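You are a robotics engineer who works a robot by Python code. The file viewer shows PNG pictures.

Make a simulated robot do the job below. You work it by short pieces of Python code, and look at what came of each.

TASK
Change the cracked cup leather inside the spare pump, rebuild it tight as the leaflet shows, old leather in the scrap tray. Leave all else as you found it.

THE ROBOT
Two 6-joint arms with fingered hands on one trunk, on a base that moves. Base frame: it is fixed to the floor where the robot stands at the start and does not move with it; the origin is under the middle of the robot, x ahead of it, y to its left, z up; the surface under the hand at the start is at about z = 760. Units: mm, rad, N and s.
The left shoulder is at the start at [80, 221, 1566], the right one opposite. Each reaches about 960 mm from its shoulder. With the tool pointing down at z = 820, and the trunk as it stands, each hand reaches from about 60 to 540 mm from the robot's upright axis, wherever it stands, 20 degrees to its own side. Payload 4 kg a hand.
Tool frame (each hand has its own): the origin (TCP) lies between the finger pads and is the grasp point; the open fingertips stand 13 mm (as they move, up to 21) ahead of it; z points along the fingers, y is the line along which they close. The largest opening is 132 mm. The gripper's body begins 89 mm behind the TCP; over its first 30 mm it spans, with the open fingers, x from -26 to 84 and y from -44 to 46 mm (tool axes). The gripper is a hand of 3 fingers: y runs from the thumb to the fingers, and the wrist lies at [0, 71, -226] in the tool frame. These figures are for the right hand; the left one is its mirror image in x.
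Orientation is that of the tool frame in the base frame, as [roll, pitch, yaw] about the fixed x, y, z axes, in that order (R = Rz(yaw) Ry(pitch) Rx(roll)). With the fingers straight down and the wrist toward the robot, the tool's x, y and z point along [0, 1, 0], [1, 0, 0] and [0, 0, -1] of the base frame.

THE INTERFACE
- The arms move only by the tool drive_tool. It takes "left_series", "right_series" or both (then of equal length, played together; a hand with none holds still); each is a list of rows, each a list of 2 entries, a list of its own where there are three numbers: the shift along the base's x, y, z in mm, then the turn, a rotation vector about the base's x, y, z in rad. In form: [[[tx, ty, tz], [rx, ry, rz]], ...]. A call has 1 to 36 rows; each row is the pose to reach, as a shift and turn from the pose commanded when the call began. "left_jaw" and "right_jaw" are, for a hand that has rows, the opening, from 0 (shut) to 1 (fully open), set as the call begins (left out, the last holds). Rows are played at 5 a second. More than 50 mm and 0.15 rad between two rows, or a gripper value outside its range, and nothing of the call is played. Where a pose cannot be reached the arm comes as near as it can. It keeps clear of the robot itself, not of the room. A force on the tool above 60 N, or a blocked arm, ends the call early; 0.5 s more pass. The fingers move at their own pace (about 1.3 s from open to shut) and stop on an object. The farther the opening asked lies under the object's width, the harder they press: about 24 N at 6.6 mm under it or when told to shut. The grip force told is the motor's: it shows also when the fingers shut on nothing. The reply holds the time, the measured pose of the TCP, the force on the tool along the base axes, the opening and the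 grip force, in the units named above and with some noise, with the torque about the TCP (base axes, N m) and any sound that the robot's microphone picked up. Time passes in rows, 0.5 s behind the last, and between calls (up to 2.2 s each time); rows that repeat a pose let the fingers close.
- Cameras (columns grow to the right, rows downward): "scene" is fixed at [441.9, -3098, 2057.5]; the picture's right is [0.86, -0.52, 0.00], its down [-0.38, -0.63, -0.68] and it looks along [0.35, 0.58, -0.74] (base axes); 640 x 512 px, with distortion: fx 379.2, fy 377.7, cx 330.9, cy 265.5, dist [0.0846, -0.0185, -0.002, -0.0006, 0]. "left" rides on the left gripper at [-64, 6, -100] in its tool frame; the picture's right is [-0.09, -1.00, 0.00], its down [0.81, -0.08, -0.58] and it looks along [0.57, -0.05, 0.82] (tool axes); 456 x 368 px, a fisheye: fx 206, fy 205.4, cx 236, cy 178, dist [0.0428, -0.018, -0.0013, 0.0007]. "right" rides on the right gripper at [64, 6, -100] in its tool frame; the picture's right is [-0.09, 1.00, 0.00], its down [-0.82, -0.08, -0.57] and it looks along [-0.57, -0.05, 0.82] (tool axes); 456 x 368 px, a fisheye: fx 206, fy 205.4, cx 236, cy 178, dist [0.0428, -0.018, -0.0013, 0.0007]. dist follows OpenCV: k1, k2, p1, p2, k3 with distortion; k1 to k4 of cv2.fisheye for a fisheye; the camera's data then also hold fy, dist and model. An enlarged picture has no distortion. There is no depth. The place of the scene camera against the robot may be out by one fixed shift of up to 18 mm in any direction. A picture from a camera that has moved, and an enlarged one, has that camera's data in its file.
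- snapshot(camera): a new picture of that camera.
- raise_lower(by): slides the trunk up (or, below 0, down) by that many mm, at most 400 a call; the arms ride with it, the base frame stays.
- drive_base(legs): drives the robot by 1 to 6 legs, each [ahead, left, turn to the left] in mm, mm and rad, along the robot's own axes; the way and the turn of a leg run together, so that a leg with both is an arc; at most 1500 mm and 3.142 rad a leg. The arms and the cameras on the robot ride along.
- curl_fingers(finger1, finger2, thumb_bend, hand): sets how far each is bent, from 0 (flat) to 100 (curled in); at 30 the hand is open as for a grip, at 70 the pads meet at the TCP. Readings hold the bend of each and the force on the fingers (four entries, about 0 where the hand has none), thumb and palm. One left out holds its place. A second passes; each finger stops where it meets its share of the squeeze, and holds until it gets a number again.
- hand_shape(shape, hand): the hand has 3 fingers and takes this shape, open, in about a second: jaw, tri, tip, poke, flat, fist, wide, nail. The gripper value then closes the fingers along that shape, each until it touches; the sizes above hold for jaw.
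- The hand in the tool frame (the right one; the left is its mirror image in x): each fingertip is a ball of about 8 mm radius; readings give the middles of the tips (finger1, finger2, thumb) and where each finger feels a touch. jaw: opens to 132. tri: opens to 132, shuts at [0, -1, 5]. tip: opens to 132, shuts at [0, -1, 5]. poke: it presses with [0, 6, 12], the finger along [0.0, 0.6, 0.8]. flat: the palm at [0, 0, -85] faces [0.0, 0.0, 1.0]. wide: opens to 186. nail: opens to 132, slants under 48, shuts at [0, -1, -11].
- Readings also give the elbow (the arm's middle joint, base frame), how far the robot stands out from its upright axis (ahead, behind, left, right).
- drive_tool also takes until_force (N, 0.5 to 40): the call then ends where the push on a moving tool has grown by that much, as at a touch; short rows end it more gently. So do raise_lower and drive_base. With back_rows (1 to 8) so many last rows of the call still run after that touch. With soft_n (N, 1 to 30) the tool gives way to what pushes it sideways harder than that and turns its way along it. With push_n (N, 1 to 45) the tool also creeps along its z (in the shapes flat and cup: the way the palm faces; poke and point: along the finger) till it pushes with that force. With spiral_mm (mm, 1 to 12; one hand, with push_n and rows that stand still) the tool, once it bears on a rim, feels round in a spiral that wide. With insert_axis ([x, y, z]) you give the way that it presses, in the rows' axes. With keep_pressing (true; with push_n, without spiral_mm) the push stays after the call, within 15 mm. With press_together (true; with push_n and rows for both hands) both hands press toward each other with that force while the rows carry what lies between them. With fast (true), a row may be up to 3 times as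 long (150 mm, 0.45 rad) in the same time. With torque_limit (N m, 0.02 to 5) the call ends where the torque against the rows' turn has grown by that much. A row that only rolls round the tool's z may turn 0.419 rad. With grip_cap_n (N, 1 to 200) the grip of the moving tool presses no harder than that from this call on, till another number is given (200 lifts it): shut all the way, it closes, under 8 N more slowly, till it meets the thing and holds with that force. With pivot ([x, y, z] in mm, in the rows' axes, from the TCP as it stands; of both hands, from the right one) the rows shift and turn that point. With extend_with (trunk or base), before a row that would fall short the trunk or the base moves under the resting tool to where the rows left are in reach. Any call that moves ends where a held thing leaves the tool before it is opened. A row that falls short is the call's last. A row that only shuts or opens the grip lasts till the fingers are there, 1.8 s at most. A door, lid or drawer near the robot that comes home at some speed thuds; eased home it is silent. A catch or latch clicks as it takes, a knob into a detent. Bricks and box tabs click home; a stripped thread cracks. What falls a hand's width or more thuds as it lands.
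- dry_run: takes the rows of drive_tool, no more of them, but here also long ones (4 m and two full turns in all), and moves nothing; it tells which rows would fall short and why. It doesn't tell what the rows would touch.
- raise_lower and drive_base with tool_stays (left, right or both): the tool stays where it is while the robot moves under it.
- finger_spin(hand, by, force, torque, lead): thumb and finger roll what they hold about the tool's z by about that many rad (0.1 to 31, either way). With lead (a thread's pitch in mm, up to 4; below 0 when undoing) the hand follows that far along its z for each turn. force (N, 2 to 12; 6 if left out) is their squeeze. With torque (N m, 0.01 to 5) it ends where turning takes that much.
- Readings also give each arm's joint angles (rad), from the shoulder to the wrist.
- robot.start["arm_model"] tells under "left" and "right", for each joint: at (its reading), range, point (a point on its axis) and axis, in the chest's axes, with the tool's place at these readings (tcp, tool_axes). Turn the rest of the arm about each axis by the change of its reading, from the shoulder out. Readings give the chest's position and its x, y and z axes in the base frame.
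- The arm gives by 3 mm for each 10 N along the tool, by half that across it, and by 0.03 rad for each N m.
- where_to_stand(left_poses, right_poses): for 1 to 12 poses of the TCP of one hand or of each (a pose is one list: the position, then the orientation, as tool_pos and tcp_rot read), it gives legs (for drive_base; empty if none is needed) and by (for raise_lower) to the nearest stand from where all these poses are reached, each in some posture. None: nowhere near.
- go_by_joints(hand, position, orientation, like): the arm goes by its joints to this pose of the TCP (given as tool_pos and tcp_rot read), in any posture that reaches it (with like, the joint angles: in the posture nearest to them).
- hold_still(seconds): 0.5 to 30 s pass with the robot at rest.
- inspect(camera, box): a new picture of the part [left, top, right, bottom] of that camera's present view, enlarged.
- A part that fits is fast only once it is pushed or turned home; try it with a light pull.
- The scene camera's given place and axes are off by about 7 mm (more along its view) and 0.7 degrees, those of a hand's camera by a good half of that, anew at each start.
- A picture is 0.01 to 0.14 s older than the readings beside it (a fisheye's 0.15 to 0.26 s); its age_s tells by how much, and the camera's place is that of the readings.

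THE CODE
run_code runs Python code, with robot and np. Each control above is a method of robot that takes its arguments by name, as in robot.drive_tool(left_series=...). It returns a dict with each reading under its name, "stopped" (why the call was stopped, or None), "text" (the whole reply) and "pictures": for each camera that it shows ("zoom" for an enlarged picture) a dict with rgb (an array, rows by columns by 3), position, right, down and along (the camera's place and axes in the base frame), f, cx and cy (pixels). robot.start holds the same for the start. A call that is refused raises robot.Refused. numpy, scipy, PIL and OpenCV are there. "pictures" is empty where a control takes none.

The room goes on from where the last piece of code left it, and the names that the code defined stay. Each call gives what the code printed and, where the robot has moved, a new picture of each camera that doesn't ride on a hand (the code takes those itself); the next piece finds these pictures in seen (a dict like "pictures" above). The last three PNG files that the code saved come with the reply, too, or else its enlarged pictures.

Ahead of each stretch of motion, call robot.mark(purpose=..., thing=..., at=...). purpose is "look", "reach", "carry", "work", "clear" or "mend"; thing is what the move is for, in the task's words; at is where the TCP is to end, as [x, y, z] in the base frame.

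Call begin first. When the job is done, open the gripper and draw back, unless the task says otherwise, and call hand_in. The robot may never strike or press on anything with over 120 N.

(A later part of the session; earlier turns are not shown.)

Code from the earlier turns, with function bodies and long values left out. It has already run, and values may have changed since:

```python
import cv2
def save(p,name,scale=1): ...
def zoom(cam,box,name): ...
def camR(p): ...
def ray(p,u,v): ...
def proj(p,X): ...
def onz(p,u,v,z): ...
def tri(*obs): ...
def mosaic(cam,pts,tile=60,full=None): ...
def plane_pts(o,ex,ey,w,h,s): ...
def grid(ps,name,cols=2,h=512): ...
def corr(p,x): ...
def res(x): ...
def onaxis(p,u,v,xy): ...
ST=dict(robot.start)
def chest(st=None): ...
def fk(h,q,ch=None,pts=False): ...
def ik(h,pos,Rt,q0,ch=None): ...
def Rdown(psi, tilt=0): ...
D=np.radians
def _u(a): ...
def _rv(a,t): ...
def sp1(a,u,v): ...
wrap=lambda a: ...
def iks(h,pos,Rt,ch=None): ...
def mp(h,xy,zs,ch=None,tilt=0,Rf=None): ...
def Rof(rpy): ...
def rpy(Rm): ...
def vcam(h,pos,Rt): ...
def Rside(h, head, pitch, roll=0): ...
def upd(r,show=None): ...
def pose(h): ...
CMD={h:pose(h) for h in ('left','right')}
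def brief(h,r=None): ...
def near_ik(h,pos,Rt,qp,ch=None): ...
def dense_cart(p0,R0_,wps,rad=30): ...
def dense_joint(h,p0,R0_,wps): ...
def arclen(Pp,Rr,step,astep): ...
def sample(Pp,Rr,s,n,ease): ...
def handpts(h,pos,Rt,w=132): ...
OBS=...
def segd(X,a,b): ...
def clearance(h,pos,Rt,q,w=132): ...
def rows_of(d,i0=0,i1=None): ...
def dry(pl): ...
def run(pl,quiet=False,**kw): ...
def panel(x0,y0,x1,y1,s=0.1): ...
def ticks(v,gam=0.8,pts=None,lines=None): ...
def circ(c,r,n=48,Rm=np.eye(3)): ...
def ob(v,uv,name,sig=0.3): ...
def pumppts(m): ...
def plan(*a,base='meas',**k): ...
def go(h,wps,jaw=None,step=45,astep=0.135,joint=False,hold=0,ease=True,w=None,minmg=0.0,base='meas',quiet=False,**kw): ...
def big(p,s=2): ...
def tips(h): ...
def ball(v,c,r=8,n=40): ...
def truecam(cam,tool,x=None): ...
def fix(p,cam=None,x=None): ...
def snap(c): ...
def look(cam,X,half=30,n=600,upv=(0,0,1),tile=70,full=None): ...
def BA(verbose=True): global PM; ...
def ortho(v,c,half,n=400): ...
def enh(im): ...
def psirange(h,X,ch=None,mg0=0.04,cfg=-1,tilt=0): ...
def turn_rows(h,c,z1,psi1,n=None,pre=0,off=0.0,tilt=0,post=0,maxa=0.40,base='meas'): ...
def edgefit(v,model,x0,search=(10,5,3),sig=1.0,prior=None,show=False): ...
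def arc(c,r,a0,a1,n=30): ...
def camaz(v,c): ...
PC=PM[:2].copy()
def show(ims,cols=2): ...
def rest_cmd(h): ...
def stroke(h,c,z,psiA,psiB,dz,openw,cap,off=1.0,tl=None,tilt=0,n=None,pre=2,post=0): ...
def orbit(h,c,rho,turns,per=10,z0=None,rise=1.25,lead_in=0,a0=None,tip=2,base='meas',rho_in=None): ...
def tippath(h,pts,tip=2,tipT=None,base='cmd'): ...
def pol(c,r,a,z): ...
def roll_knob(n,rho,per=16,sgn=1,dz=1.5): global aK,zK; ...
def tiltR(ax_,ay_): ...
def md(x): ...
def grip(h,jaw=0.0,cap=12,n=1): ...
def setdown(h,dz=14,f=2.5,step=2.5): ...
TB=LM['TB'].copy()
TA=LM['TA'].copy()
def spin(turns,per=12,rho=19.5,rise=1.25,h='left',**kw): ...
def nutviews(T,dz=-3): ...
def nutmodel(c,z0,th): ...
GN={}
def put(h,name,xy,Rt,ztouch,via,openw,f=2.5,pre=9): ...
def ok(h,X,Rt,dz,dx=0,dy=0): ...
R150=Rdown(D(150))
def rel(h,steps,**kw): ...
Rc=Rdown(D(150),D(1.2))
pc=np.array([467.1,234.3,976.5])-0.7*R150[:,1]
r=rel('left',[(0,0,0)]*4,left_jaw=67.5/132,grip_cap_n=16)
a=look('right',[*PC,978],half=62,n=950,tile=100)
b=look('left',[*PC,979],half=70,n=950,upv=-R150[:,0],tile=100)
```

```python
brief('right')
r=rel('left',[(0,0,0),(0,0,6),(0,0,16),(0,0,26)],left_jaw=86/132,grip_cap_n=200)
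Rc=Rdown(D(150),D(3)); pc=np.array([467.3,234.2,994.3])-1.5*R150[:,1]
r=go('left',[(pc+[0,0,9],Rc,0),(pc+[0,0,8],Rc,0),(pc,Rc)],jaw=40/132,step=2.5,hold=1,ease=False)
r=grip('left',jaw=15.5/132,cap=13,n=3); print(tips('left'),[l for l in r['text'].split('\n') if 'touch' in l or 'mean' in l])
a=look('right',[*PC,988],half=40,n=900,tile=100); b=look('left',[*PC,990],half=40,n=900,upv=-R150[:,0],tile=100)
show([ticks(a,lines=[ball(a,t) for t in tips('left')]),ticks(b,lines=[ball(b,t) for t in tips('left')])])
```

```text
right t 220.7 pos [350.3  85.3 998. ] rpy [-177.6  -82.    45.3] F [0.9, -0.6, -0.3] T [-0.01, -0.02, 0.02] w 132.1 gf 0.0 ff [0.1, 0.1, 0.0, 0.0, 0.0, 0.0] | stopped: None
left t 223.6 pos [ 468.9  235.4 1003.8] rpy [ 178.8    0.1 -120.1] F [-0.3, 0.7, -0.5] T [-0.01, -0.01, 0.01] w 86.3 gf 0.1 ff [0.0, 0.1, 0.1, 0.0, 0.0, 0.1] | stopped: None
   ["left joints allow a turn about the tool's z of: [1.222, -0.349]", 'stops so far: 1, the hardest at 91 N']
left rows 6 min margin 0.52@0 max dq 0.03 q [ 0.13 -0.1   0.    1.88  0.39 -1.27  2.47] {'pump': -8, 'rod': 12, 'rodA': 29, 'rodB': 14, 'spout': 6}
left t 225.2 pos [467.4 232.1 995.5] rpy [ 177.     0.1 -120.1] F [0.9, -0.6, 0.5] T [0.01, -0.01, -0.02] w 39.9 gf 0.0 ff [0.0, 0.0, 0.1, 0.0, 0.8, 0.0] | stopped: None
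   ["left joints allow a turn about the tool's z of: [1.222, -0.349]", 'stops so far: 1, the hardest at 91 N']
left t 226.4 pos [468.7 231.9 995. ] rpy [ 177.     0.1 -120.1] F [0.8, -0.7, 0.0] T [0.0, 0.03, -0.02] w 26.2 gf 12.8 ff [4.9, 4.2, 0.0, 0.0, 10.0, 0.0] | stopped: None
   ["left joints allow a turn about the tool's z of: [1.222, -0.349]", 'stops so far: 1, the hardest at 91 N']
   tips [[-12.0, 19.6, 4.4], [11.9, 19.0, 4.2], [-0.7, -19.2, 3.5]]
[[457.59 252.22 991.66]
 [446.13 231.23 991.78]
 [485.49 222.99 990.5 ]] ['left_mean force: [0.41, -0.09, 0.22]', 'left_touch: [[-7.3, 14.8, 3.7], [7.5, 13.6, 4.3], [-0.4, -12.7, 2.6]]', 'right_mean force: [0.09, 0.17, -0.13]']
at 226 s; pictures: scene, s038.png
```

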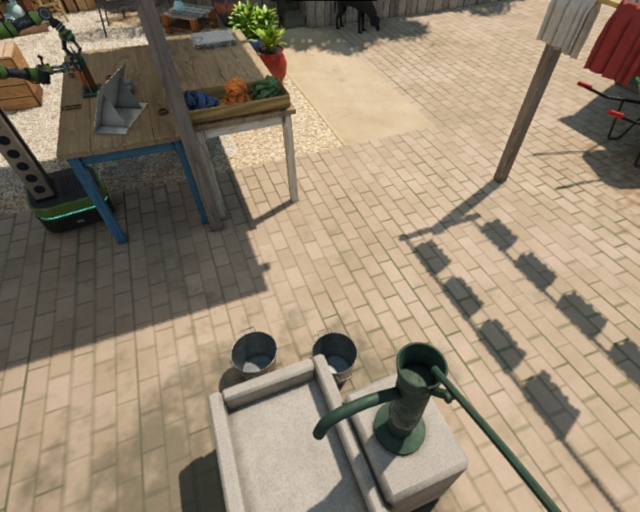

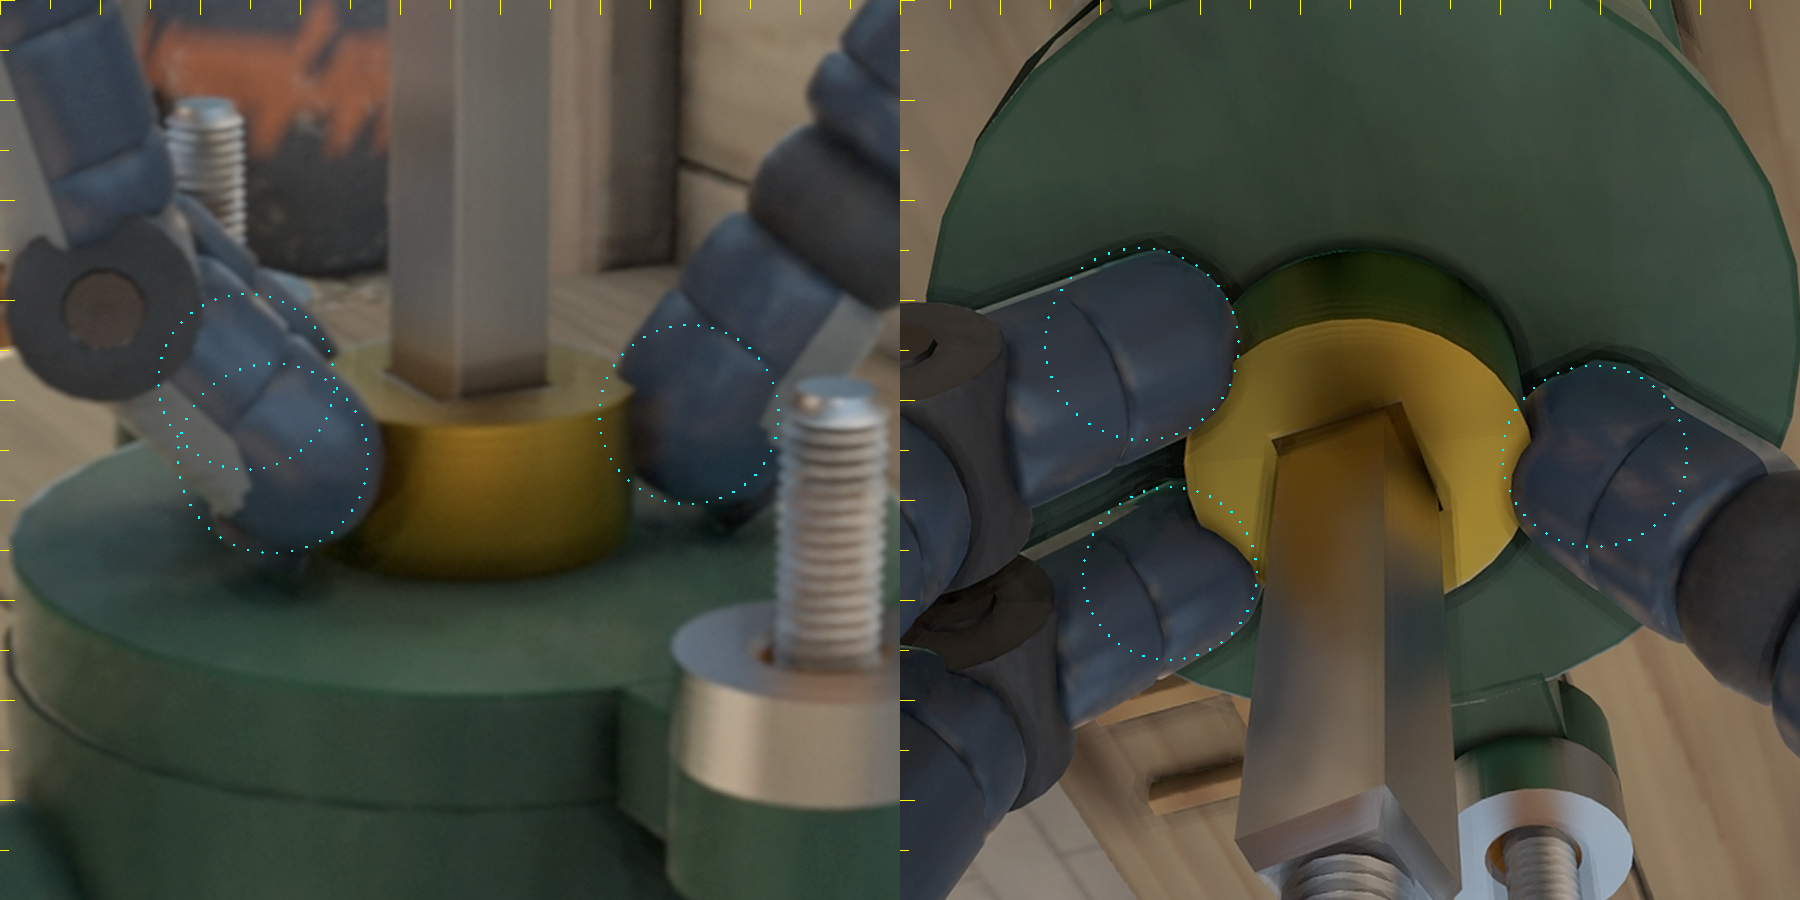

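```python
robot.mark(purpose='carry',thing='pump cap with its spacers, to the wooden ring',at=[629,411,795])
GN['cap']=pose('left')
r=rel('left',[(0,0,z) for z in (1,2.5,4.5,7,9.5,12,12,12,12)],until_force=10); print(ST['left_fingertips'],[l for l in r['text'].split('\n') if 'touch' in l])
a=look('right',[*PC,988],half=70,n=950,tile=100); b=look('left',[*PC,995],half=75,n=950,upv=-R150[:,0],tile=100)
show([ticks(a,pts=[TA,TB]),ticks(b)])
```

```text
left t 227.9 pos [ 470.   232.5 1005.4] rpy [ 177.6    0.3 -119.9] F [-0.7, 2.3, 4.0] T [-0.01, -0.1, -0.01] w 20.4 gf 12.9 ff [0.0, 0.0, 0.0, 0.1, 0.1, 0.0] | stopped: stopped in row 5 (left hand): the force on the tool changed by as much as was asked; the commanded pose now lies on the row's line, as far along as the tool got
   ["left joints allow a turn about the tool's z of: [1.222, -0.349]", 'stops so far: 1, the hardest at 91 N', "stopped in row 5 (left hand): the force on the tool changed by as much as was asked; the commanded pose now lies on the row's line, as far along as the tool got"]
[[-11.9, 15.8, 3.7], [12.7, 17.6, 5.2], [-0.8, -13.5, 2.7]] []
at 228 s; pictures: scene, s039.png
```

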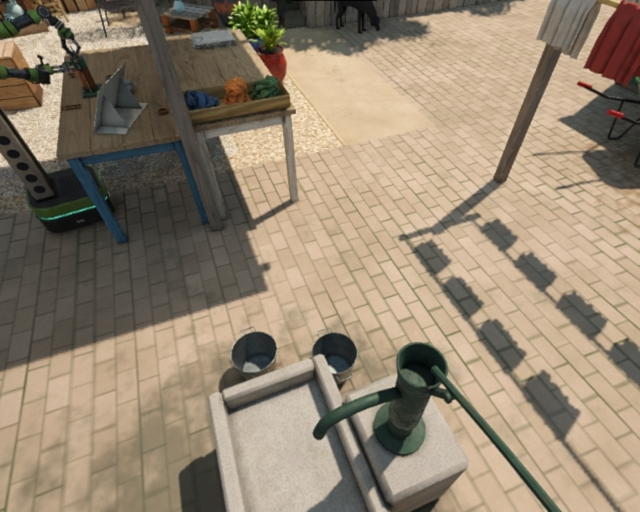

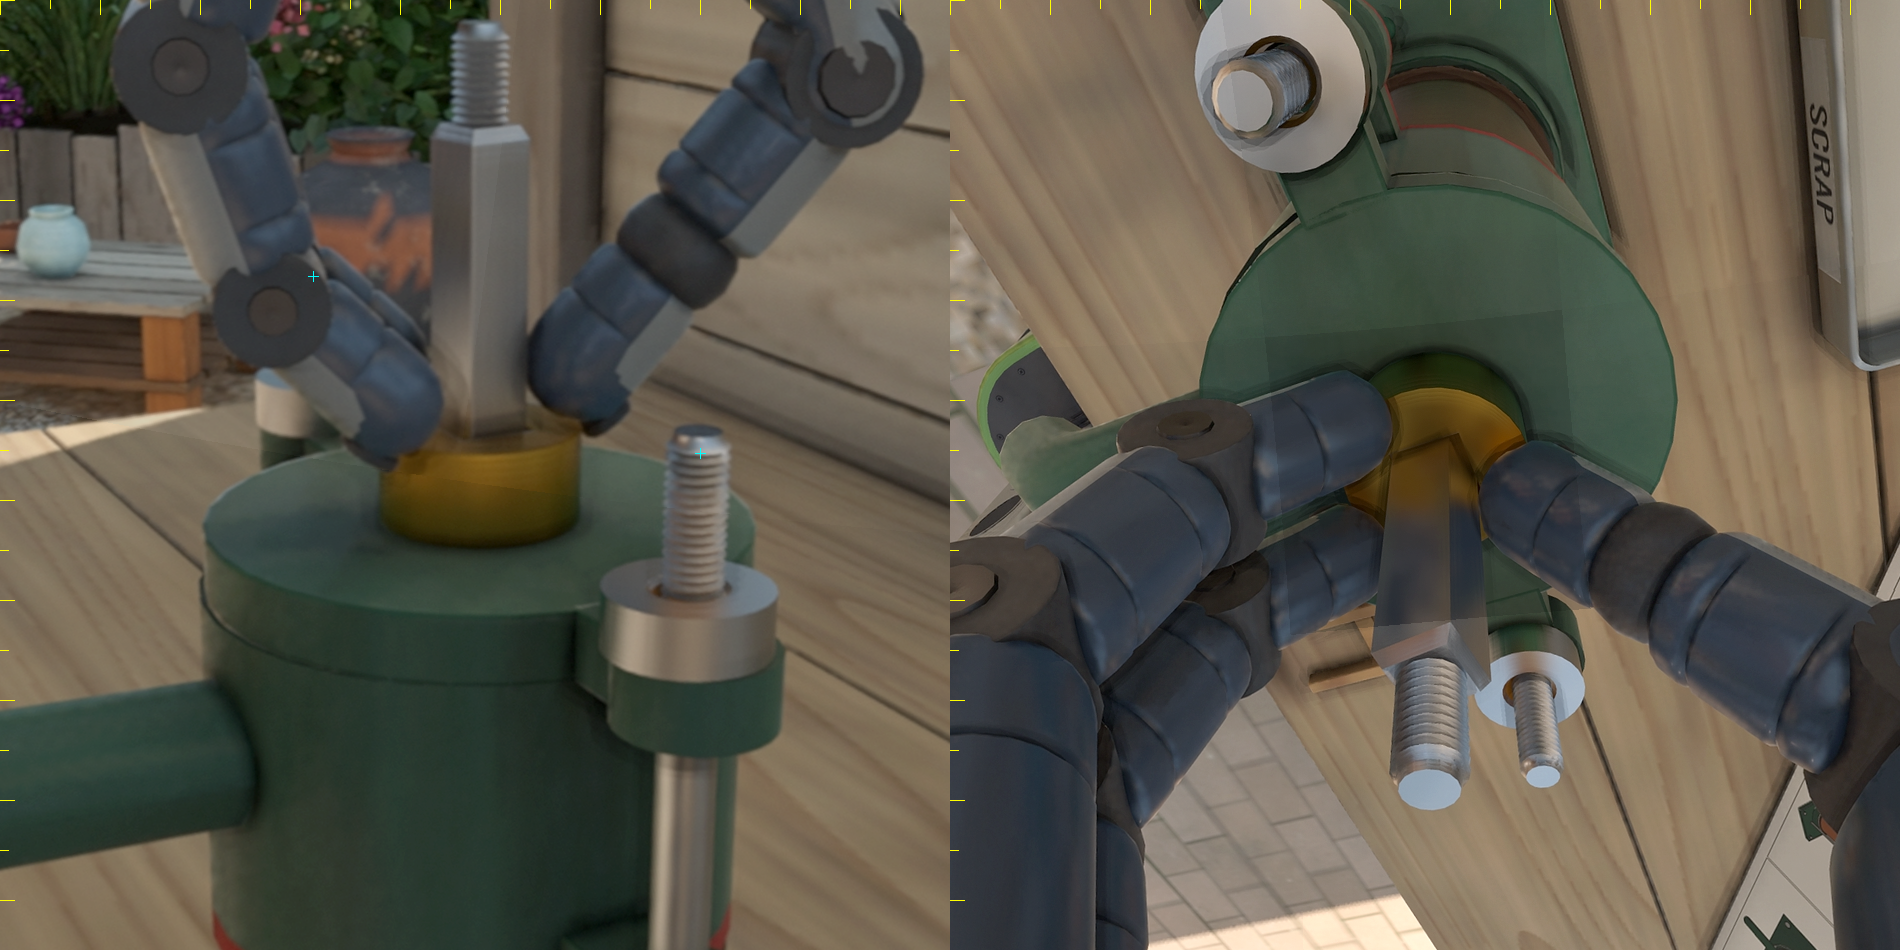

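```python
OBS['pump']=([*PC,760],[*PC,940],42); OBS['rodA']=([*TA[:2],760],[*TA[:2],1000],11); OBS['rodB']=([*TB[:2],760],[*TB[:2],1000],11)
OBS['spout']=([*PC,947],list(pol(PC,105,D(170),935)),14); OBS['knob']=([393,541,760],[393,541,780],22)
RoL=Rside('left',D(-48),D(8)); poL=np.array([360,375,1140.])
p_,Rt=pose('left')
wl=[(p_+[0,0,70],Rdown(D(148)),20),([440,330,1120],Rside('left',D(25),D(62)),60),(poL,RoL)]
pl=plan(left=wl,w=50,astep=0.12); dry(pl)
RB=Rside('right',D(60),D(0)); pB=np.array([*PC,892.])
cp,cR=chest(); ch2=(cp+[0,0,-150],cR)
for z in (850,892,950,1000,1050,1100,1160): print(z,[(q,round(m,2)) for q,m in iks('right',[*PC,z],RB,ch2) if q[5]<0])
for X,he in (([430,20,850],40),([450,30,850],50),([470,40,850],50),([420,0,850],30),([500,60,850],55)): print(X,he,[(q,round(m,2)) for q,m in iks('right',X,Rside('right',D(he),0),ch2) if q[5]<0])
print([(q,round(m,2)) for q,m in iks('left',poL-[0,0,150],RoL,ch2)])
```

```text
left rows 22 min margin -0.64@21 max dq 0.17 q [ 1.11  0.08  0.    1.52  1.42 -2.64 -0.02] {'pump': 40, 'rod': 15, 'rodA': 42, 'rodB': 30, 'spout': 59}
['left hand would fall short: row 14, 15, 16, 17, 18, 19, 20, 21, 22 (row 14: joint 5 at its end (1 is at the shoulder); short by 4.0 mm and 0.052 rad; the last pose is in reach with the trunk moved by -450.0 mm; with extend_with the robot looks for a place from which the rows are in reach)']
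850 [(array([-0.59,  0.27,  0.  ,  0.73,  1.8 , -1.22, -0.61]), 0.7)]
892 [(array([-0.59,  0.17,  0.  ,  1.02,  1.73, -1.19, -0.41]), 0.82)]
950 [(array([-0.59,  0.1 ,  0.  ,  1.29,  1.65, -1.16, -0.19]), 0.84)]
1000 [(array([-0.59,  0.07,  0.  ,  1.48,  1.58, -1.16, -0.02]), 0.85)]
1050 [(array([-0.59,  0.06,  0.  ,  1.63,  1.52, -1.16,  0.14]), 0.85)]
1100 [(array([-0.59,  0.08,  0.  ,  1.76,  1.45, -1.17,  0.3 ]), 0.8)]
1160 [(array([-0.59,  0.11,  0.  ,  1.9 ,  1.39, -1.2 ,  0.48]), 0.67)]
[430, 20, 850] 40 [(array([-0.19, -0.25,  0.  ,  1.33,  1.75, -1.25, -0.51]), 0.76)]
[450, 30, 850] 50 [(array([-0.12, -0.11,  0.  ,  1.21,  1.62, -1.46, -0.47]), 0.54)]
[470, 40, 850] 50 [(array([-0.14, -0.06,  0.  ,  1.15,  1.64, -1.44, -0.48]), 0.57)]
[420, 0, 850] 30 [(array([-0.26, -0.35,  0.  ,  1.41,  1.9 , -1.05, -0.6 ]), 0.8)]
[500, 60, 850] 55 [(array([-0.16,  0.09,  0.  ,  0.98,  1.61, -1.51, -0.5 ]), 0.5)]
[(array([ 1.11,  0.08,  0.  ,  1.52, -1.72,  2.64,  3.12]), -0.64), (array([ 1.11,  0.08,  0.  ,  1.52,  1.42, -2.64, -0.02]), -0.64)]
at 228 s; pictures: scene
```

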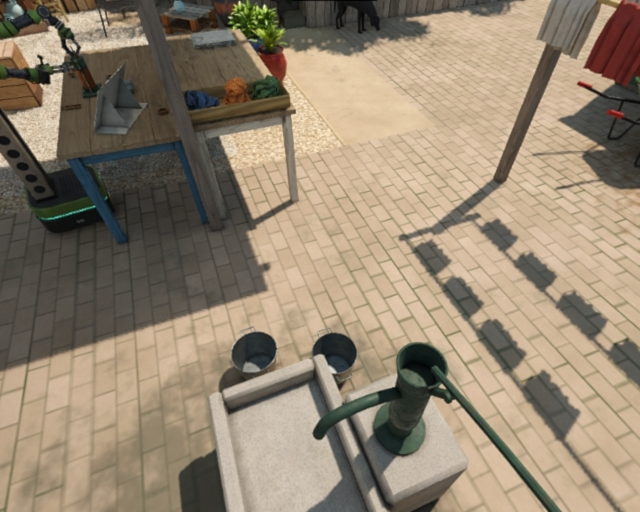

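```python
freeL=np.zeros((368,456),np.uint8); cv2.circle(freeL,(236,178),218,1,-1)
for poly in ([(100,128),(130,128),(136,175),(128,240),(165,345),(70,350),(55,190)],[(334,165),(366,165),(398,230),(380,345),(298,345),(335,240)],[(40,368),(85,345),(390,345),(430,368)]):
    cv2.fillPoly(freeL,[np.array(poly)],0)
freeL[:6]=0; distL=cv2.distanceTransform(freeL,cv2.DIST_L2,3)
PP=np.array([[*PC,z] for z in (790,850,920,1000,1060)]+[[*TA[:2],1007],[*TB[:2],1007]])
q0=np.array(ST['left_joint angles']); best=[]; rng=np.random.default_rng(1)
qn=[q for q,m in iks('left',[*PC,860],Rside('left',D(-10),D(25)),ch2)]; print(qn)
for it in range(60000):
    a_=rng.uniform(60,200); rr=rng.uniform(150,260); pos=pol(PC,rr,D(a_),rng.uniform(900,1080))
    Rt=Rside('left',D(rng.uniform(-100,90)),D(rng.uniform(0,80)),D(rng.uniform(-100,100)))
    vc=vcam('left',pos,Rt); uv=proj(vc,PP).astype(int)
    if (uv<0).any() or (uv[:,0]>455).any() or (uv[:,1]>367).any(): continue
    if distL[uv[:,1],uv[:,0]].min()<8: continue
    X,r_=handpts('left',pos,Rt)
    if (segd(X,[*PC,760],[*PC,1300])-r_).min()<100 or (segd(X,pol(PC,90,D(170),900),pol(PC,90,D(170),1300))-r_).min()<50: continue
    so=[q for q,m in iks('left',pos,Rt,ch2) if q[5]<0 and m>0.15]
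    if not so: continue
    q=so[0]; qq=[x for x in qn if x[5]<0][0]; d=vc['position']-[*PC,0]
    best.append((round(np.linalg.norm(q-q0)+np.linalg.norm(q-qq),2),pos,Rt,q,np.degrees(np.arctan2(d[1],d[0])),np.hypot(*d[:2]),d[2]))
best.sort(key=lambda x:x[0]); print(len(best))
for x in best[:14]: print(x[0],x[1],'z',x[2][:,2],'y',x[2][:,1],x[3],'cam az %.0f r %.0f z %.0f'%x[4:])
print([ (round(x[0],1),round(x[4])) for x in sorted(best,key=lambda x:x[4]%360)[:15]])
```

```text
[array([ 0.54, -0.36,  0.  ,  1.76, -1.88,  1.41, -2.98]), array([ 0.54, -0.36,  0.  ,  1.76,  1.26, -1.41,  0.16])]
574
2.93 [ 509.42  414.85 1061.15] z [ 0.53  0.1  -0.84] y [-0.71  0.59 -0.38] [ 0.69  0.02  0.    2.21  0.91 -1.44  1.96] cam az 86 r 226 z 1166
2.94 [ 547.13  396.17 1076.08] z [ 0.58  0.03 -0.82] y [-0.73  0.46 -0.5 ] [ 0.61  0.06  0.    2.18  0.89 -1.29  2.13] cam az 79 r 223 z 1172
2.96 [ 537.22  387.52 1018.5 ] z [ 0.51 -0.15 -0.85] y [-0.69  0.52 -0.5 ] [ 0.68  0.06  0.    2.    1.08 -1.4   2.  ] cam az 78 r 230 z 1110
2.99 [ 550.16  380.1  1042.55] z [ 0.42 -0.12 -0.9 ] y [-0.67  0.63 -0.39] [ 0.61  0.17  0.    2.    0.99 -1.55  2.06] cam az 70 r 224 z 1141
2.99 [ 507.74  405.78 1026.13] z [ 0.64 -0.05 -0.77] y [-0.67  0.46 -0.58] [ 0.77 -0.08  0.    2.11  1.15 -1.28  1.88] cam az 90 r 236 z 1115
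3.0 [ 483.03  428.   1040.69] z [ 0.31  0.14 -0.94] y [-0.86  0.46 -0.22] [ 0.65  0.06  0.    2.22  0.68 -1.55  2.18] cam az 89 r 239 z 1149
3.01 [ 564.38  428.49 1051.22] z [ 0.46 -0.05 -0.89] y [-0.78  0.47 -0.42] [ 0.66  0.2   0.    1.97  0.91 -1.42  2.15] cam az 74 r 269 z 1148
3.01 [ 500.03  388.68 1037.4 ] z [ 0.63 -0.06 -0.77] y [-0.68  0.44 -0.59] [ 0.74 -0.11  0.    2.18  1.13 -1.27  1.95] cam az 93 r 221 z 1125
3.02 [ 540.9   404.17 1044.62] z [ 0.23  0.08 -0.97] y [-0.83  0.54 -0.15] [ 0.52  0.23  0.    2.04  0.64 -1.63  2.24] cam az 70 r 233 z 1152
3.02 [ 542.8   408.55 1063.84] z [ 0.54 -0.07 -0.84] y [-0.58  0.69 -0.43] [ 0.7   0.16  0.    2.04  1.1  -1.56  1.9 ] cam az 76 r 239 z 1165
3.03 [ 549.87  406.77 1072.74] z [ 0.42  0.02 -0.91] y [-0.84  0.4  -0.38] [ 0.58  0.17  0.    2.12  0.75 -1.43  2.32] cam az 76 r 239 z 1172
3.03 [ 545.51  432.77 1059.04] z [ 0.4   0.02 -0.92] y [-0.85  0.39 -0.36] [ 0.64  0.19  0.    2.06  0.78 -1.45  2.27] cam az 78 r 264 z 1159
3.04 [ 543.42  374.29 1001.03] z [ 0.33 -0.25 -0.91] y [-0.73  0.55 -0.41] [ 0.63  0.17  0.    1.88  1.04 -1.54  2.13] cam az 70 r 233 z 1088
3.04 [ 555.38  395.22 1022.55] z [ 0.19  0.01 -0.98] y [-0.65  0.75 -0.12] [ 0.53  0.3   0.    1.87  0.79 -1.76  2.03] cam az 62 r 236 z 1128
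[(np.float64(3.2), 61), (np.float64(3.0), 62), (np.float64(3.2), 64), (np.float64(3.6), 67), (np.float64(3.2), 68), (np.float64(3.5), 68), (np.float64(3.8), 68), (np.float64(3.2), 68), (np.float64(3.3), 68), (np.float64(3.1), 69), (np.float64(3.2), 69), (np.float64(3.4), 69), (np.float64(3.3), 69), (np.float64(3.3), 69), (np.float64(3.0), 70)]
at 228 s; pictures: none, as the robot has not moved
```

```python
sel=[x for x in best if 108<x[4]%360<145 and x[6]<1100]
for x in sel[:8]: print(x[0],x[1],'z',x[2][:,2],'y',x[2][:,1],x[3],'cam az %.0f r %.0f z %.0f'%x[4:])
x=sel[0]; poL,RoL=x[1].round(),x[2]
wl=[(p_+[0,0,72],Rdown(D(148)),20),(poL+[0,0,150],RoL)]
pl=plan(left=wl,w=50,astep=0.12); dry(pl)
```

```text
3.23 [ 426.4   424.6  1010.19] z [ 0.48 -0.02 -0.88] y [-0.87  0.14 -0.48] [ 0.89 -0.19  0.    2.27  0.95 -1.31  2.22] cam az 108 r 270 z 1097
3.27 [ 455.03  385.97 1008.05] z [ 0.54  0.09 -0.83] y [-0.84  0.01 -0.55] [ 0.64 -0.32  0.    2.32  0.71 -0.92  2.39] cam az 110 r 219 z 1092
3.3 [ 443.98  397.71 1018.45] z [ 0.71 -0.14 -0.69] y [-0.66  0.2  -0.72] [ 0.95 -0.26  0.    2.17  1.37 -1.24  1.91] cam az 109 r 254 z 1085
3.32 [ 413.22  414.45 1000.77] z [ 0.29 -0.01 -0.96] y [-0.96 -0.   -0.29] [ 0.77 -0.17  0.    2.32  0.64 -1.37  2.51] cam az 110 r 260 z 1093
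3.34 [ 406.24  442.34 1014.57] z [ 0.63  0.15 -0.76] y [-0.77  0.02 -0.64] [ 0.97 -0.37  0.    2.31  1.09 -1.01  2.01] cam az 117 r 289 z 1094
3.38 [402.18 481.41 983.27] z [ 0.58 -0.02 -0.81] y [-0.81 -0.02 -0.58] [ 1.1  -0.2   0.    2.12  1.14 -1.24  2.09] cam az 112 r 338 z 1058
3.38 [ 432.42  387.95 1001.6 ] z [ 0.76  0.14 -0.63] y [-0.65  0.06 -0.76] [ 0.8  -0.5   0.    2.24  1.38 -0.75  1.69] cam az 120 r 235 z 1068
3.4 [413.52 420.6  983.15] z [ 0.63 -0.2  -0.75] y [-0.75  0.09 -0.65] [ 1.06 -0.23  0.    2.09  1.33 -1.35  2.02] cam az 112 r 290 z 1047
left rows 9 min margin 0.29@6 max dq 0.13 q [ 0.89 -0.19  0.    2.27  0.95 -1.31  2.22] {'pump': 38, 'rod': 15, 'rodA': 41, 'rodB': 29, 'spout': 56}
['every row is in reach']
at 228 s; pictures: scene
```

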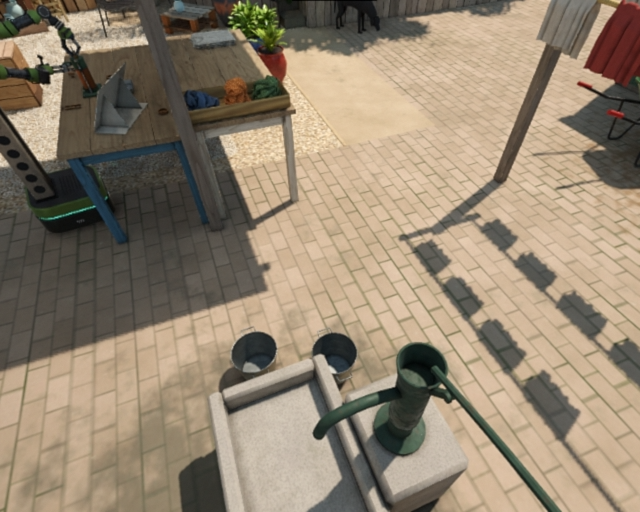

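```python
x=sel[7]; poL,RoL=x[1].round(),x[2]
pre=pB-RB[:,2]*112
robot.mark(purpose='reach',thing='pump barrel (right hand); left hand clears the cap',at=list(pB))
pl=plan(left=[(p_+[0,0,80],Rdown(D(148)),20),(poL+[0,0,150],RoL)],right=[(pre+[0,0,150],RB)],w=100,astep=0.12,step=35)
r=run(pl,left_jaw=1.0,right_jaw=0.86,grip_cap_n=200)
r=upd(robot.raise_lower(by=-150)); brief('left',r); brief('right'); print(ST['chest position'])
for h in CMD: CMD[h]=pose(h)
a=look('left',[*PC,915],half=160,n=900,tile=110)
show([big(snap('right')),ticks(a,pts=[TA,TB])])
```

```text
left rows 11 min margin 0.36@5 max dq 0.13 q [ 1.06 -0.23  0.    2.09  1.33 -1.35  2.02] {'pump': 46, 'rod': 39, 'rodA': 50, 'rodB': 38, 'spout': 56}
right rows 11 min margin 0.68@10 max dq 0.03 q [-0.43 -0.11  0.    1.34  1.65 -1.33 -0.34] {'rodA': 51}
left t 231.0 pos [ 413.1  422.6 1129.8] rpy [-139.5   -5.5 -102. ] F [1.1, 0.2, -0.6] T [-0.01, -0.01, -0.01] w 132.1 gf 0.0 ff [0.1, 0.0, 0.0, 0.0, 0.0, 0.1] | stopped: None
   ["left joints allow a turn about the tool's z of: [1.047, -0.873]", "right joints allow a turn about the tool's z of: [1.571, -3.84]", 'stops so far: 1, the hardest at 91 N']
right t 231.0 pos [ 411.3  136.6 1040.8] rpy [155.9 -89.7  84.1] F [-0.1, 0.1, 0.1] T [0.01, 0.03, 0.01] w 113.9 gf 0.1 ff [0.1, 0.0, 0.0, 0.1, 0.0, 0.1] | stopped: None
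   ["left joints allow a turn about the tool's z of: [1.047, -0.873]", "right joints allow a turn about the tool's z of: [1.571, -3.84]", 'stops so far: 1, the hardest at 91 N']
left t 233.4 pos [412.7 421.8 980.3] rpy [-139.5   -5.5 -102. ] F [-0.2, 0.7, -0.5] T [-0.02, -0.02, 0.02] w 132.1 gf 0.1 ff [0.1, 0.0, 0.1, 0.1, 0.1, 0.1] | stopped: None
   ['stops so far: 1, the hardest at 91 N']
right t 233.4 pos [413.3 137.  892.3] rpy [175.3 -89.7  64.6] F [-0.4, -0.2, -0.3] T [-0.01, 0.0, 0.01] w 113.9 gf 0.0 ff [0.0, 0.1, 0.1, 0.0, 0.0, 0.1] | stopped: None
[0.9, 0.8, 1418.5]
at 233 s; pictures: scene, s040.png
```

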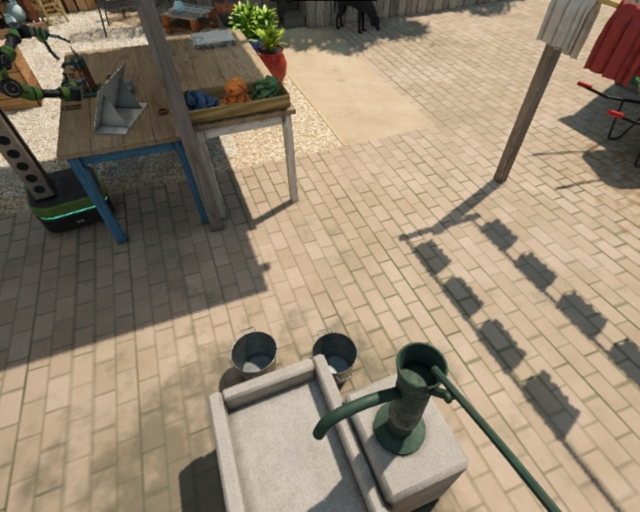

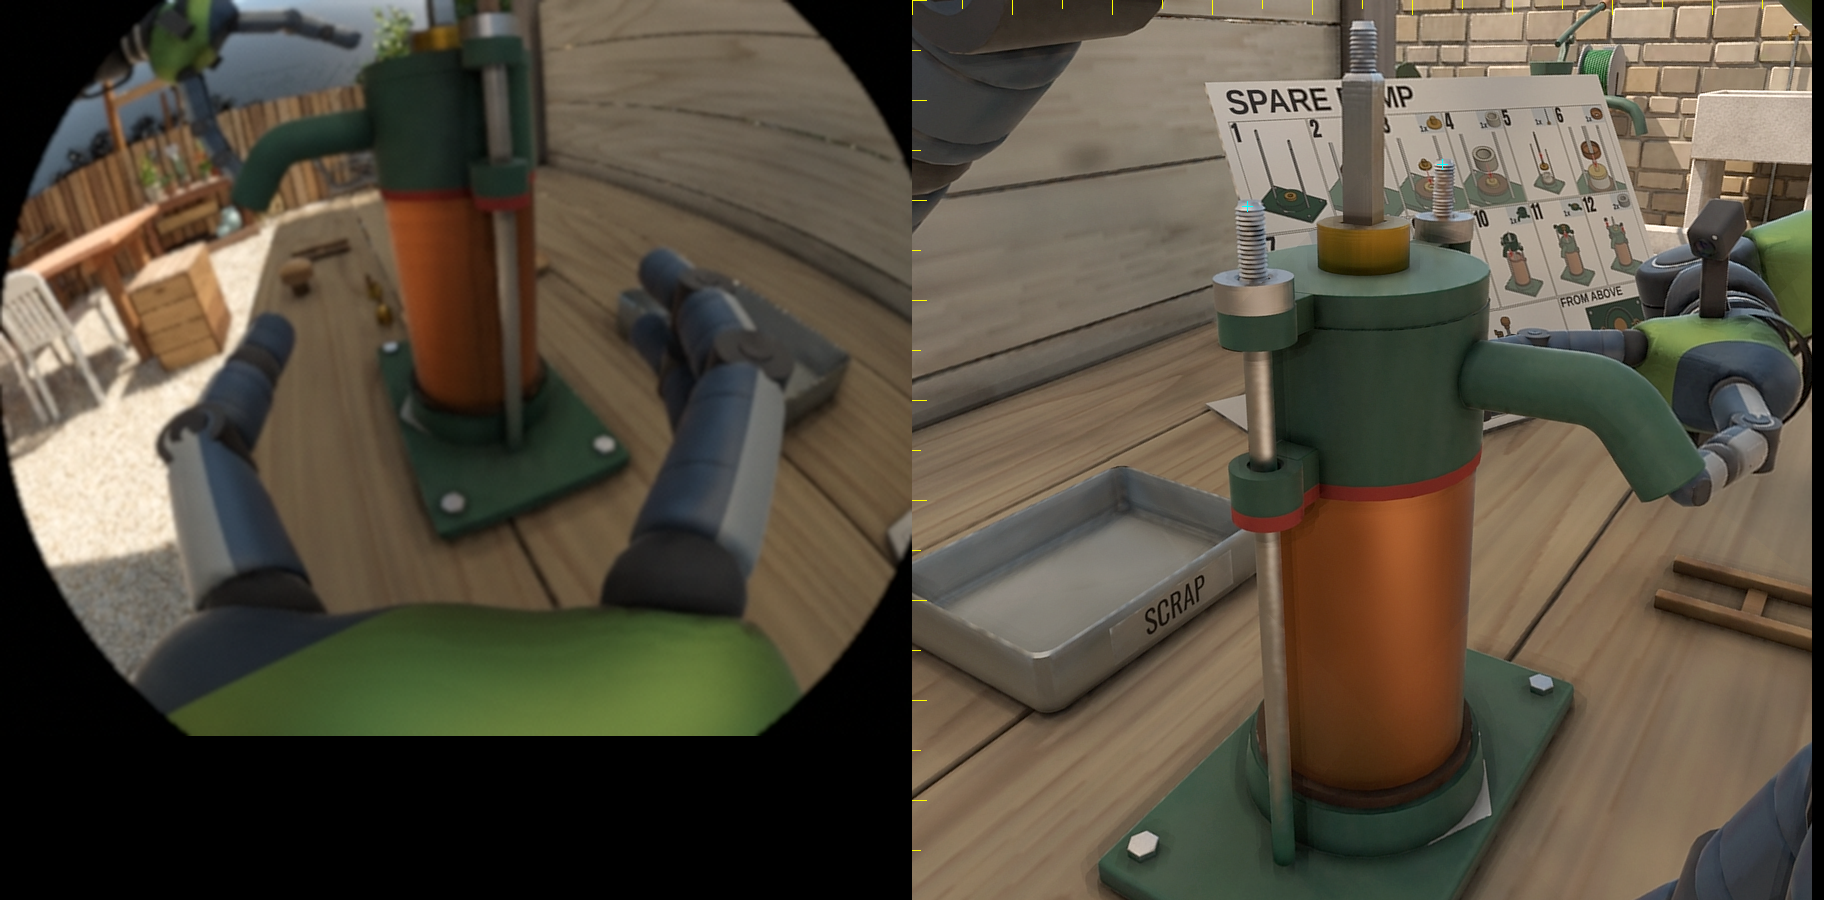

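```python
def cylsides(v,c,r,z0,z1,n=25):
    o=fix(v)['position']; d=o[:2]-np.array(c[:2]); az=np.arctan2(d[1],d[0]); al=np.arccos(min(r/np.linalg.norm(d),1))
    return [np.array([pol(c,r,az+s*al,z) for z in np.linspace(z0,z1,n)]) for s in (1,-1)]
b=look('right',[*PC,880],half=75,n=800,tile=110); az=camaz(b,PC)
md=lambda x:cylsides(b,x,x[2],825,905)+[arc([x[0],x[1],x[3]],41,az-D(70),az-D(5))]
x,e_=edgefit(b,md,[*PC,40,916],search=(12,6,3),prior=[3,3,.3,3]); print(x,e_)
al=look('left',[*PC,880],half=75,n=800); az=camaz(al,PC)
md2=lambda x:cylsides(al,x,x[2],825,905)[:1]+[arc([x[0],x[1],x[3]],41,az-D(10),az+D(70)),arc([x[0],x[1],x[4]],x[2],az-D(10),az+D(70))]
x2,e_=edgefit(al,md2,[*PC,40,916,795],search=(12,6,3),prior=[.3,.3,3,3,3]); print(x2,e_)
show([ticks(b,lines=cylsides(b,x,x[2],825,905)+[circ([x[0],x[1],x[3]],41,90)]),ticks(al,lines=md2(x2))])
```

```text
[467.79 234.3   39.42 915.09] 0.20902093232604918
[465.72 233.88  39.43 915.59 795.82] 0.06697401309874802
at 233 s; pictures: s041.png
```

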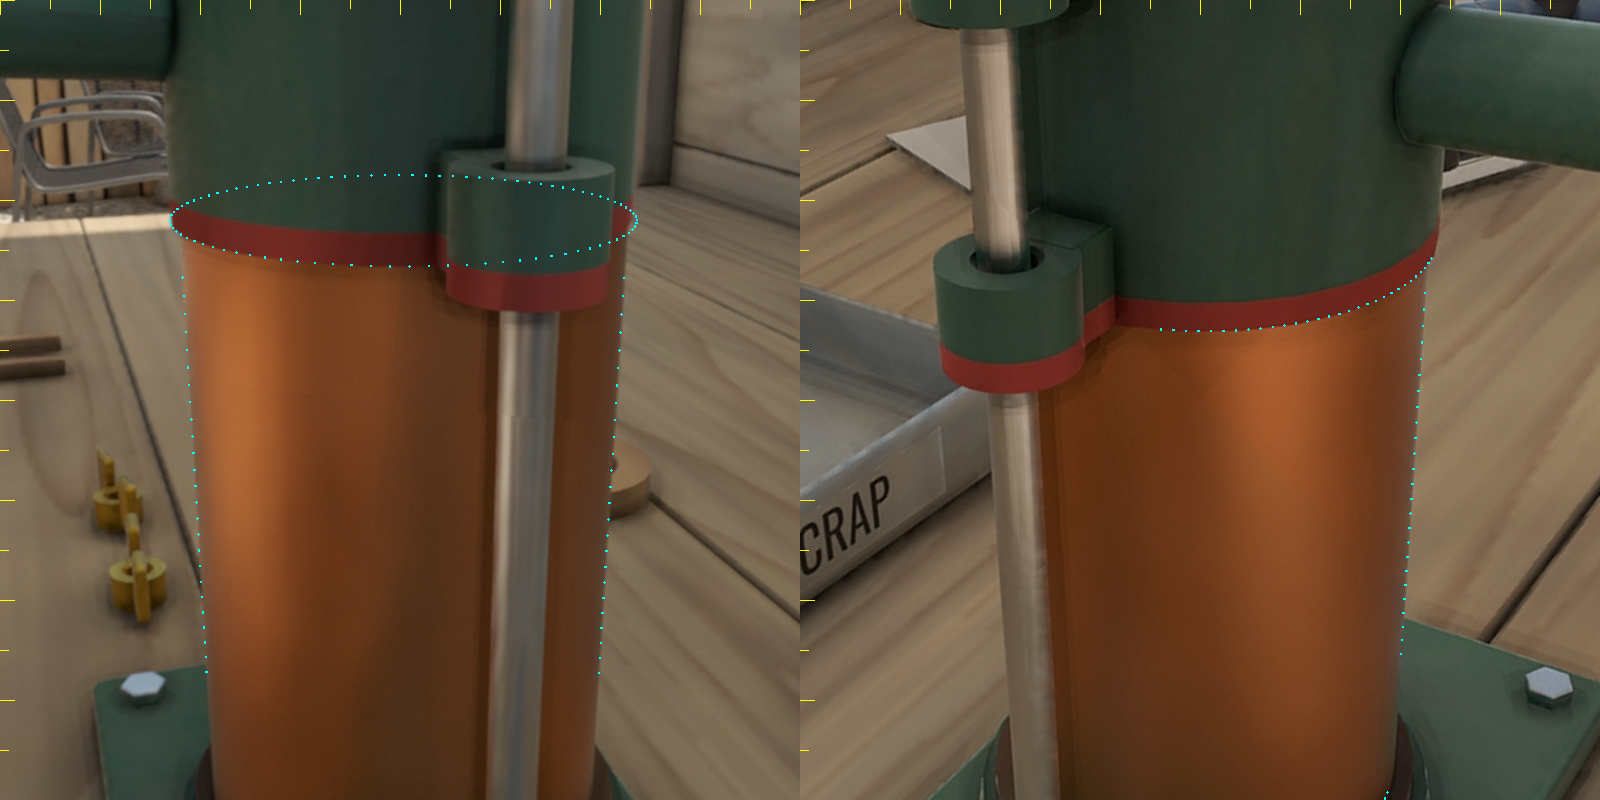

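```python
pB=np.array([467.6,234.2,890.])-3.5*RB[:,2]
r=go('right',[(pB,RB)],step=22,hold=2)
r=grip('right',jaw=62/132,cap=200,n=3); print(tips('right'),[l for l in r['text'].split('\n') if 'touch' in l or 'mean' in l])
a=look('left',[*PC,900],half=100,n=900,tile=110)
show([big(snap('right')),ticks(a,pts=[TA,TB],lines=[ball(a,t) for t in tips('right')])])
```

```text
right rows 9 min margin 0.69@0 max dq 0.06 q [-0.58  0.18  0.    1.    1.74 -1.2  -0.42] {'pump': 13, 'rodA': 9, 'rodB': 49, 'spout': 23}
right t 235.3 pos [463.7 230.1 888.8] rpy [   2.7  -89.6 -122.7] F [0.6, 0.2, 0.2] T [0.05, -0.03, 0.0] w 113.9 gf 0.0 ff [0.1, 0.0, 0.1, 0.1, 0.0, 0.0] | stopped: None
   ["right joints allow a turn about the tool's z of: [1.396, -4.014]", 'stops so far: 1, the hardest at 91 N']
right t 237.2 pos [460.7 225.2 887.5] rpy [-49.2 -89.8 -70.6] F [-10.0, -19.4, 2.7] T [-0.06, -0.01, -0.09] w 65.3 gf 9.9 ff [3.9, 3.9, 0.0, 0.0, 8.7, 0.0] | stopped: None
   ["right joints allow a turn about the tool's z of: [1.396, -4.014]", 'stops so far: 1, the hardest at 91 N']
   tips [[12.4, 41.4, 5.0], [-12.5, 41.2, 4.8], [-1.1, -41.4, 2.5]]
[[499.12 208.92 899.79]
 [498.82 208.93 874.89]
 [426.02 247.95 886.53]] ['left_mean force: [0.1, -0.08, -0.07]', 'right_mean force: [-2.31, -4.79, 0.25]', 'right_touch: [[11.2, 37.9, 4.9], [-12.3, 37.7, 5.1], [0.3, -37.9, 4.3]]']
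at 237 s; pictures: scene, s042.png
```

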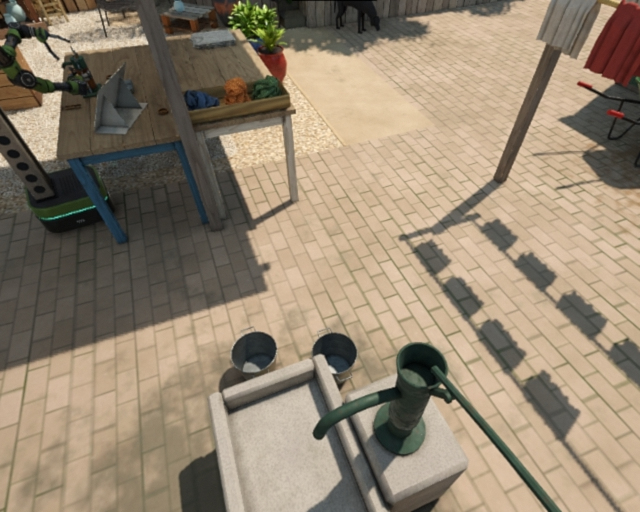

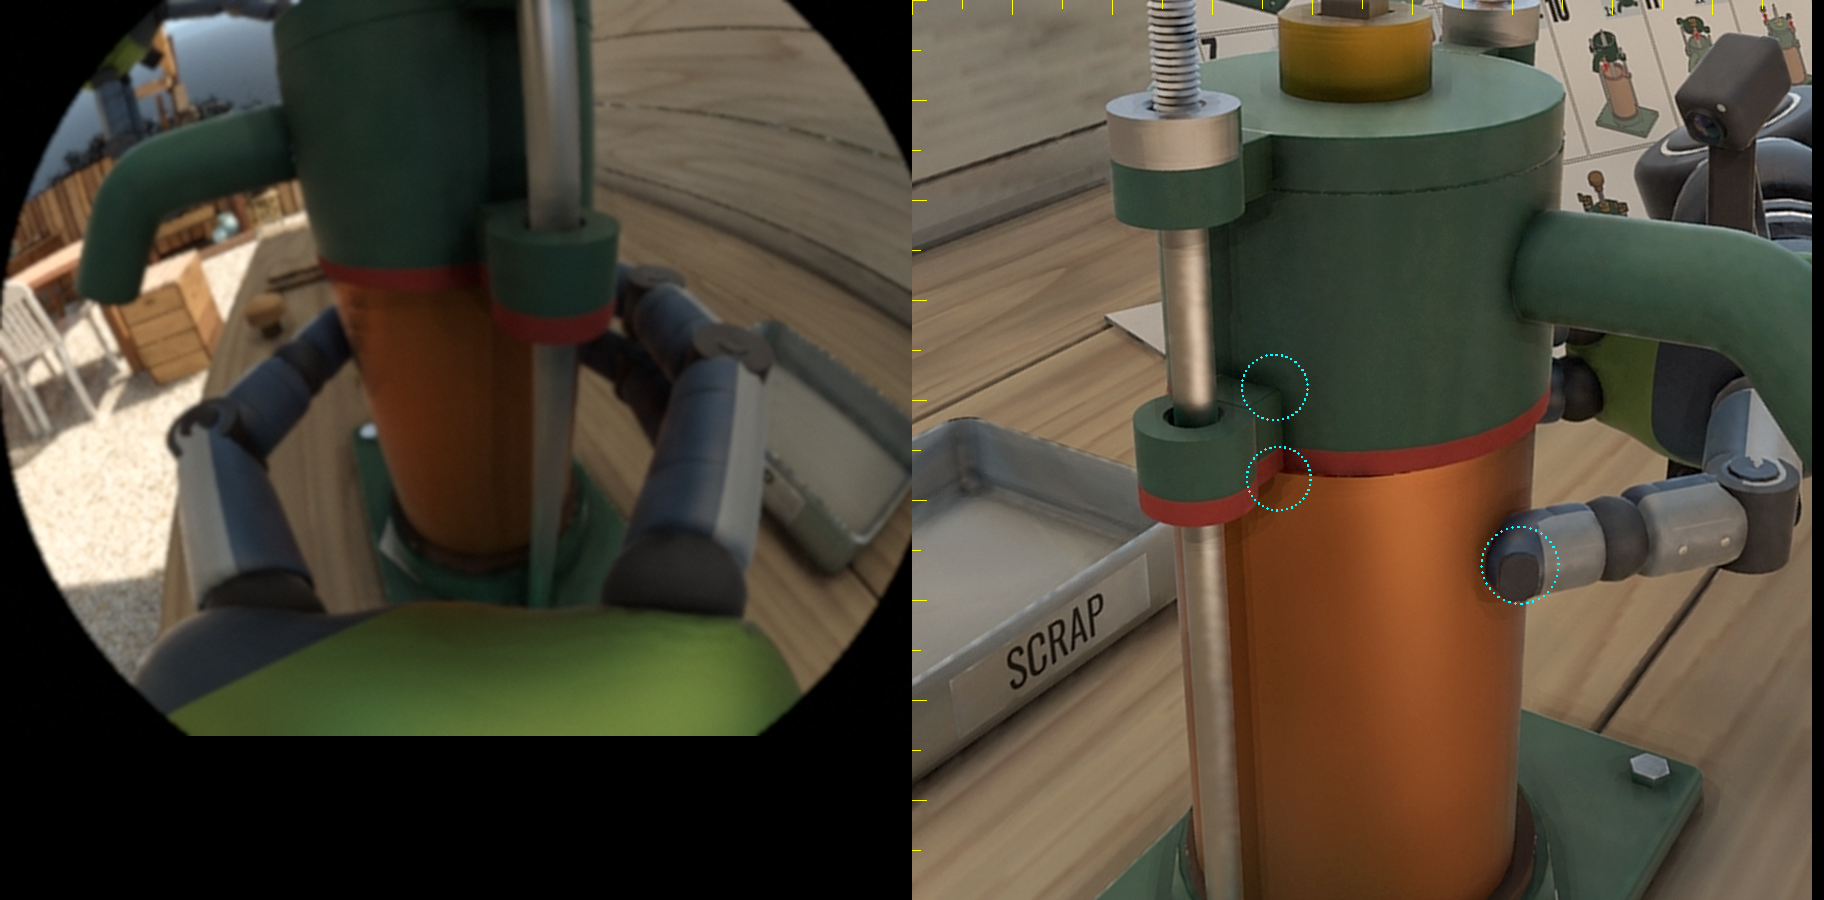

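```python
r=upd(robot.hold_still(seconds=0.5)); brief('right',r); print(ST['right_fingertips'],ST['right_bend'],[l for l in r['text'].split('\n') if 'touch' in l or 'mean' in l])
t_=tips('right'); Rt=pose('right')[1]
a=look('left',t_[2]-Rt[:,2]*15,half=35,n=640); b=look('right',t_[2]-Rt[:,2]*15,half=40,n=640); c=look('right',t_[0]-Rt[:,2]*25,half=45,n=640)
show([ticks(a,lines=[ball(a,t_[2])]),ticks(b,lines=[ball(b,t_[2]),circ([467.6,234.2,887],39.4,90)]),ticks(c,lines=[ball(c,t_[0]),ball(c,t_[1]),circ([467.6,234.2,900],39.4,90)])],3)
```

```text
right t 237.7 pos [461.1 225.5 887.5] rpy [-49.2 -89.8 -70.5] F [-5.6, -9.9, -0.3] T [-0.06, 0.04, 0.01] w 64.1 gf 11.7 ff [0.0, 0.1, 0.1, 0.0, 0.0, 0.0] | stopped: None
   ['stops so far: 1, the hardest at 91 N']
[[11.6, 39.4, 5.1], [-12.3, 39.6, 4.9], [0.2, -41.8, 3.9]] [50.0, 50.0, 49.0] ['left_mean force: [0.1, -0.23, 0.02]', 'right_mean force: [-5.38, -10.37, 0.81]']
at 238 s; pictures: scene, s043.png
```

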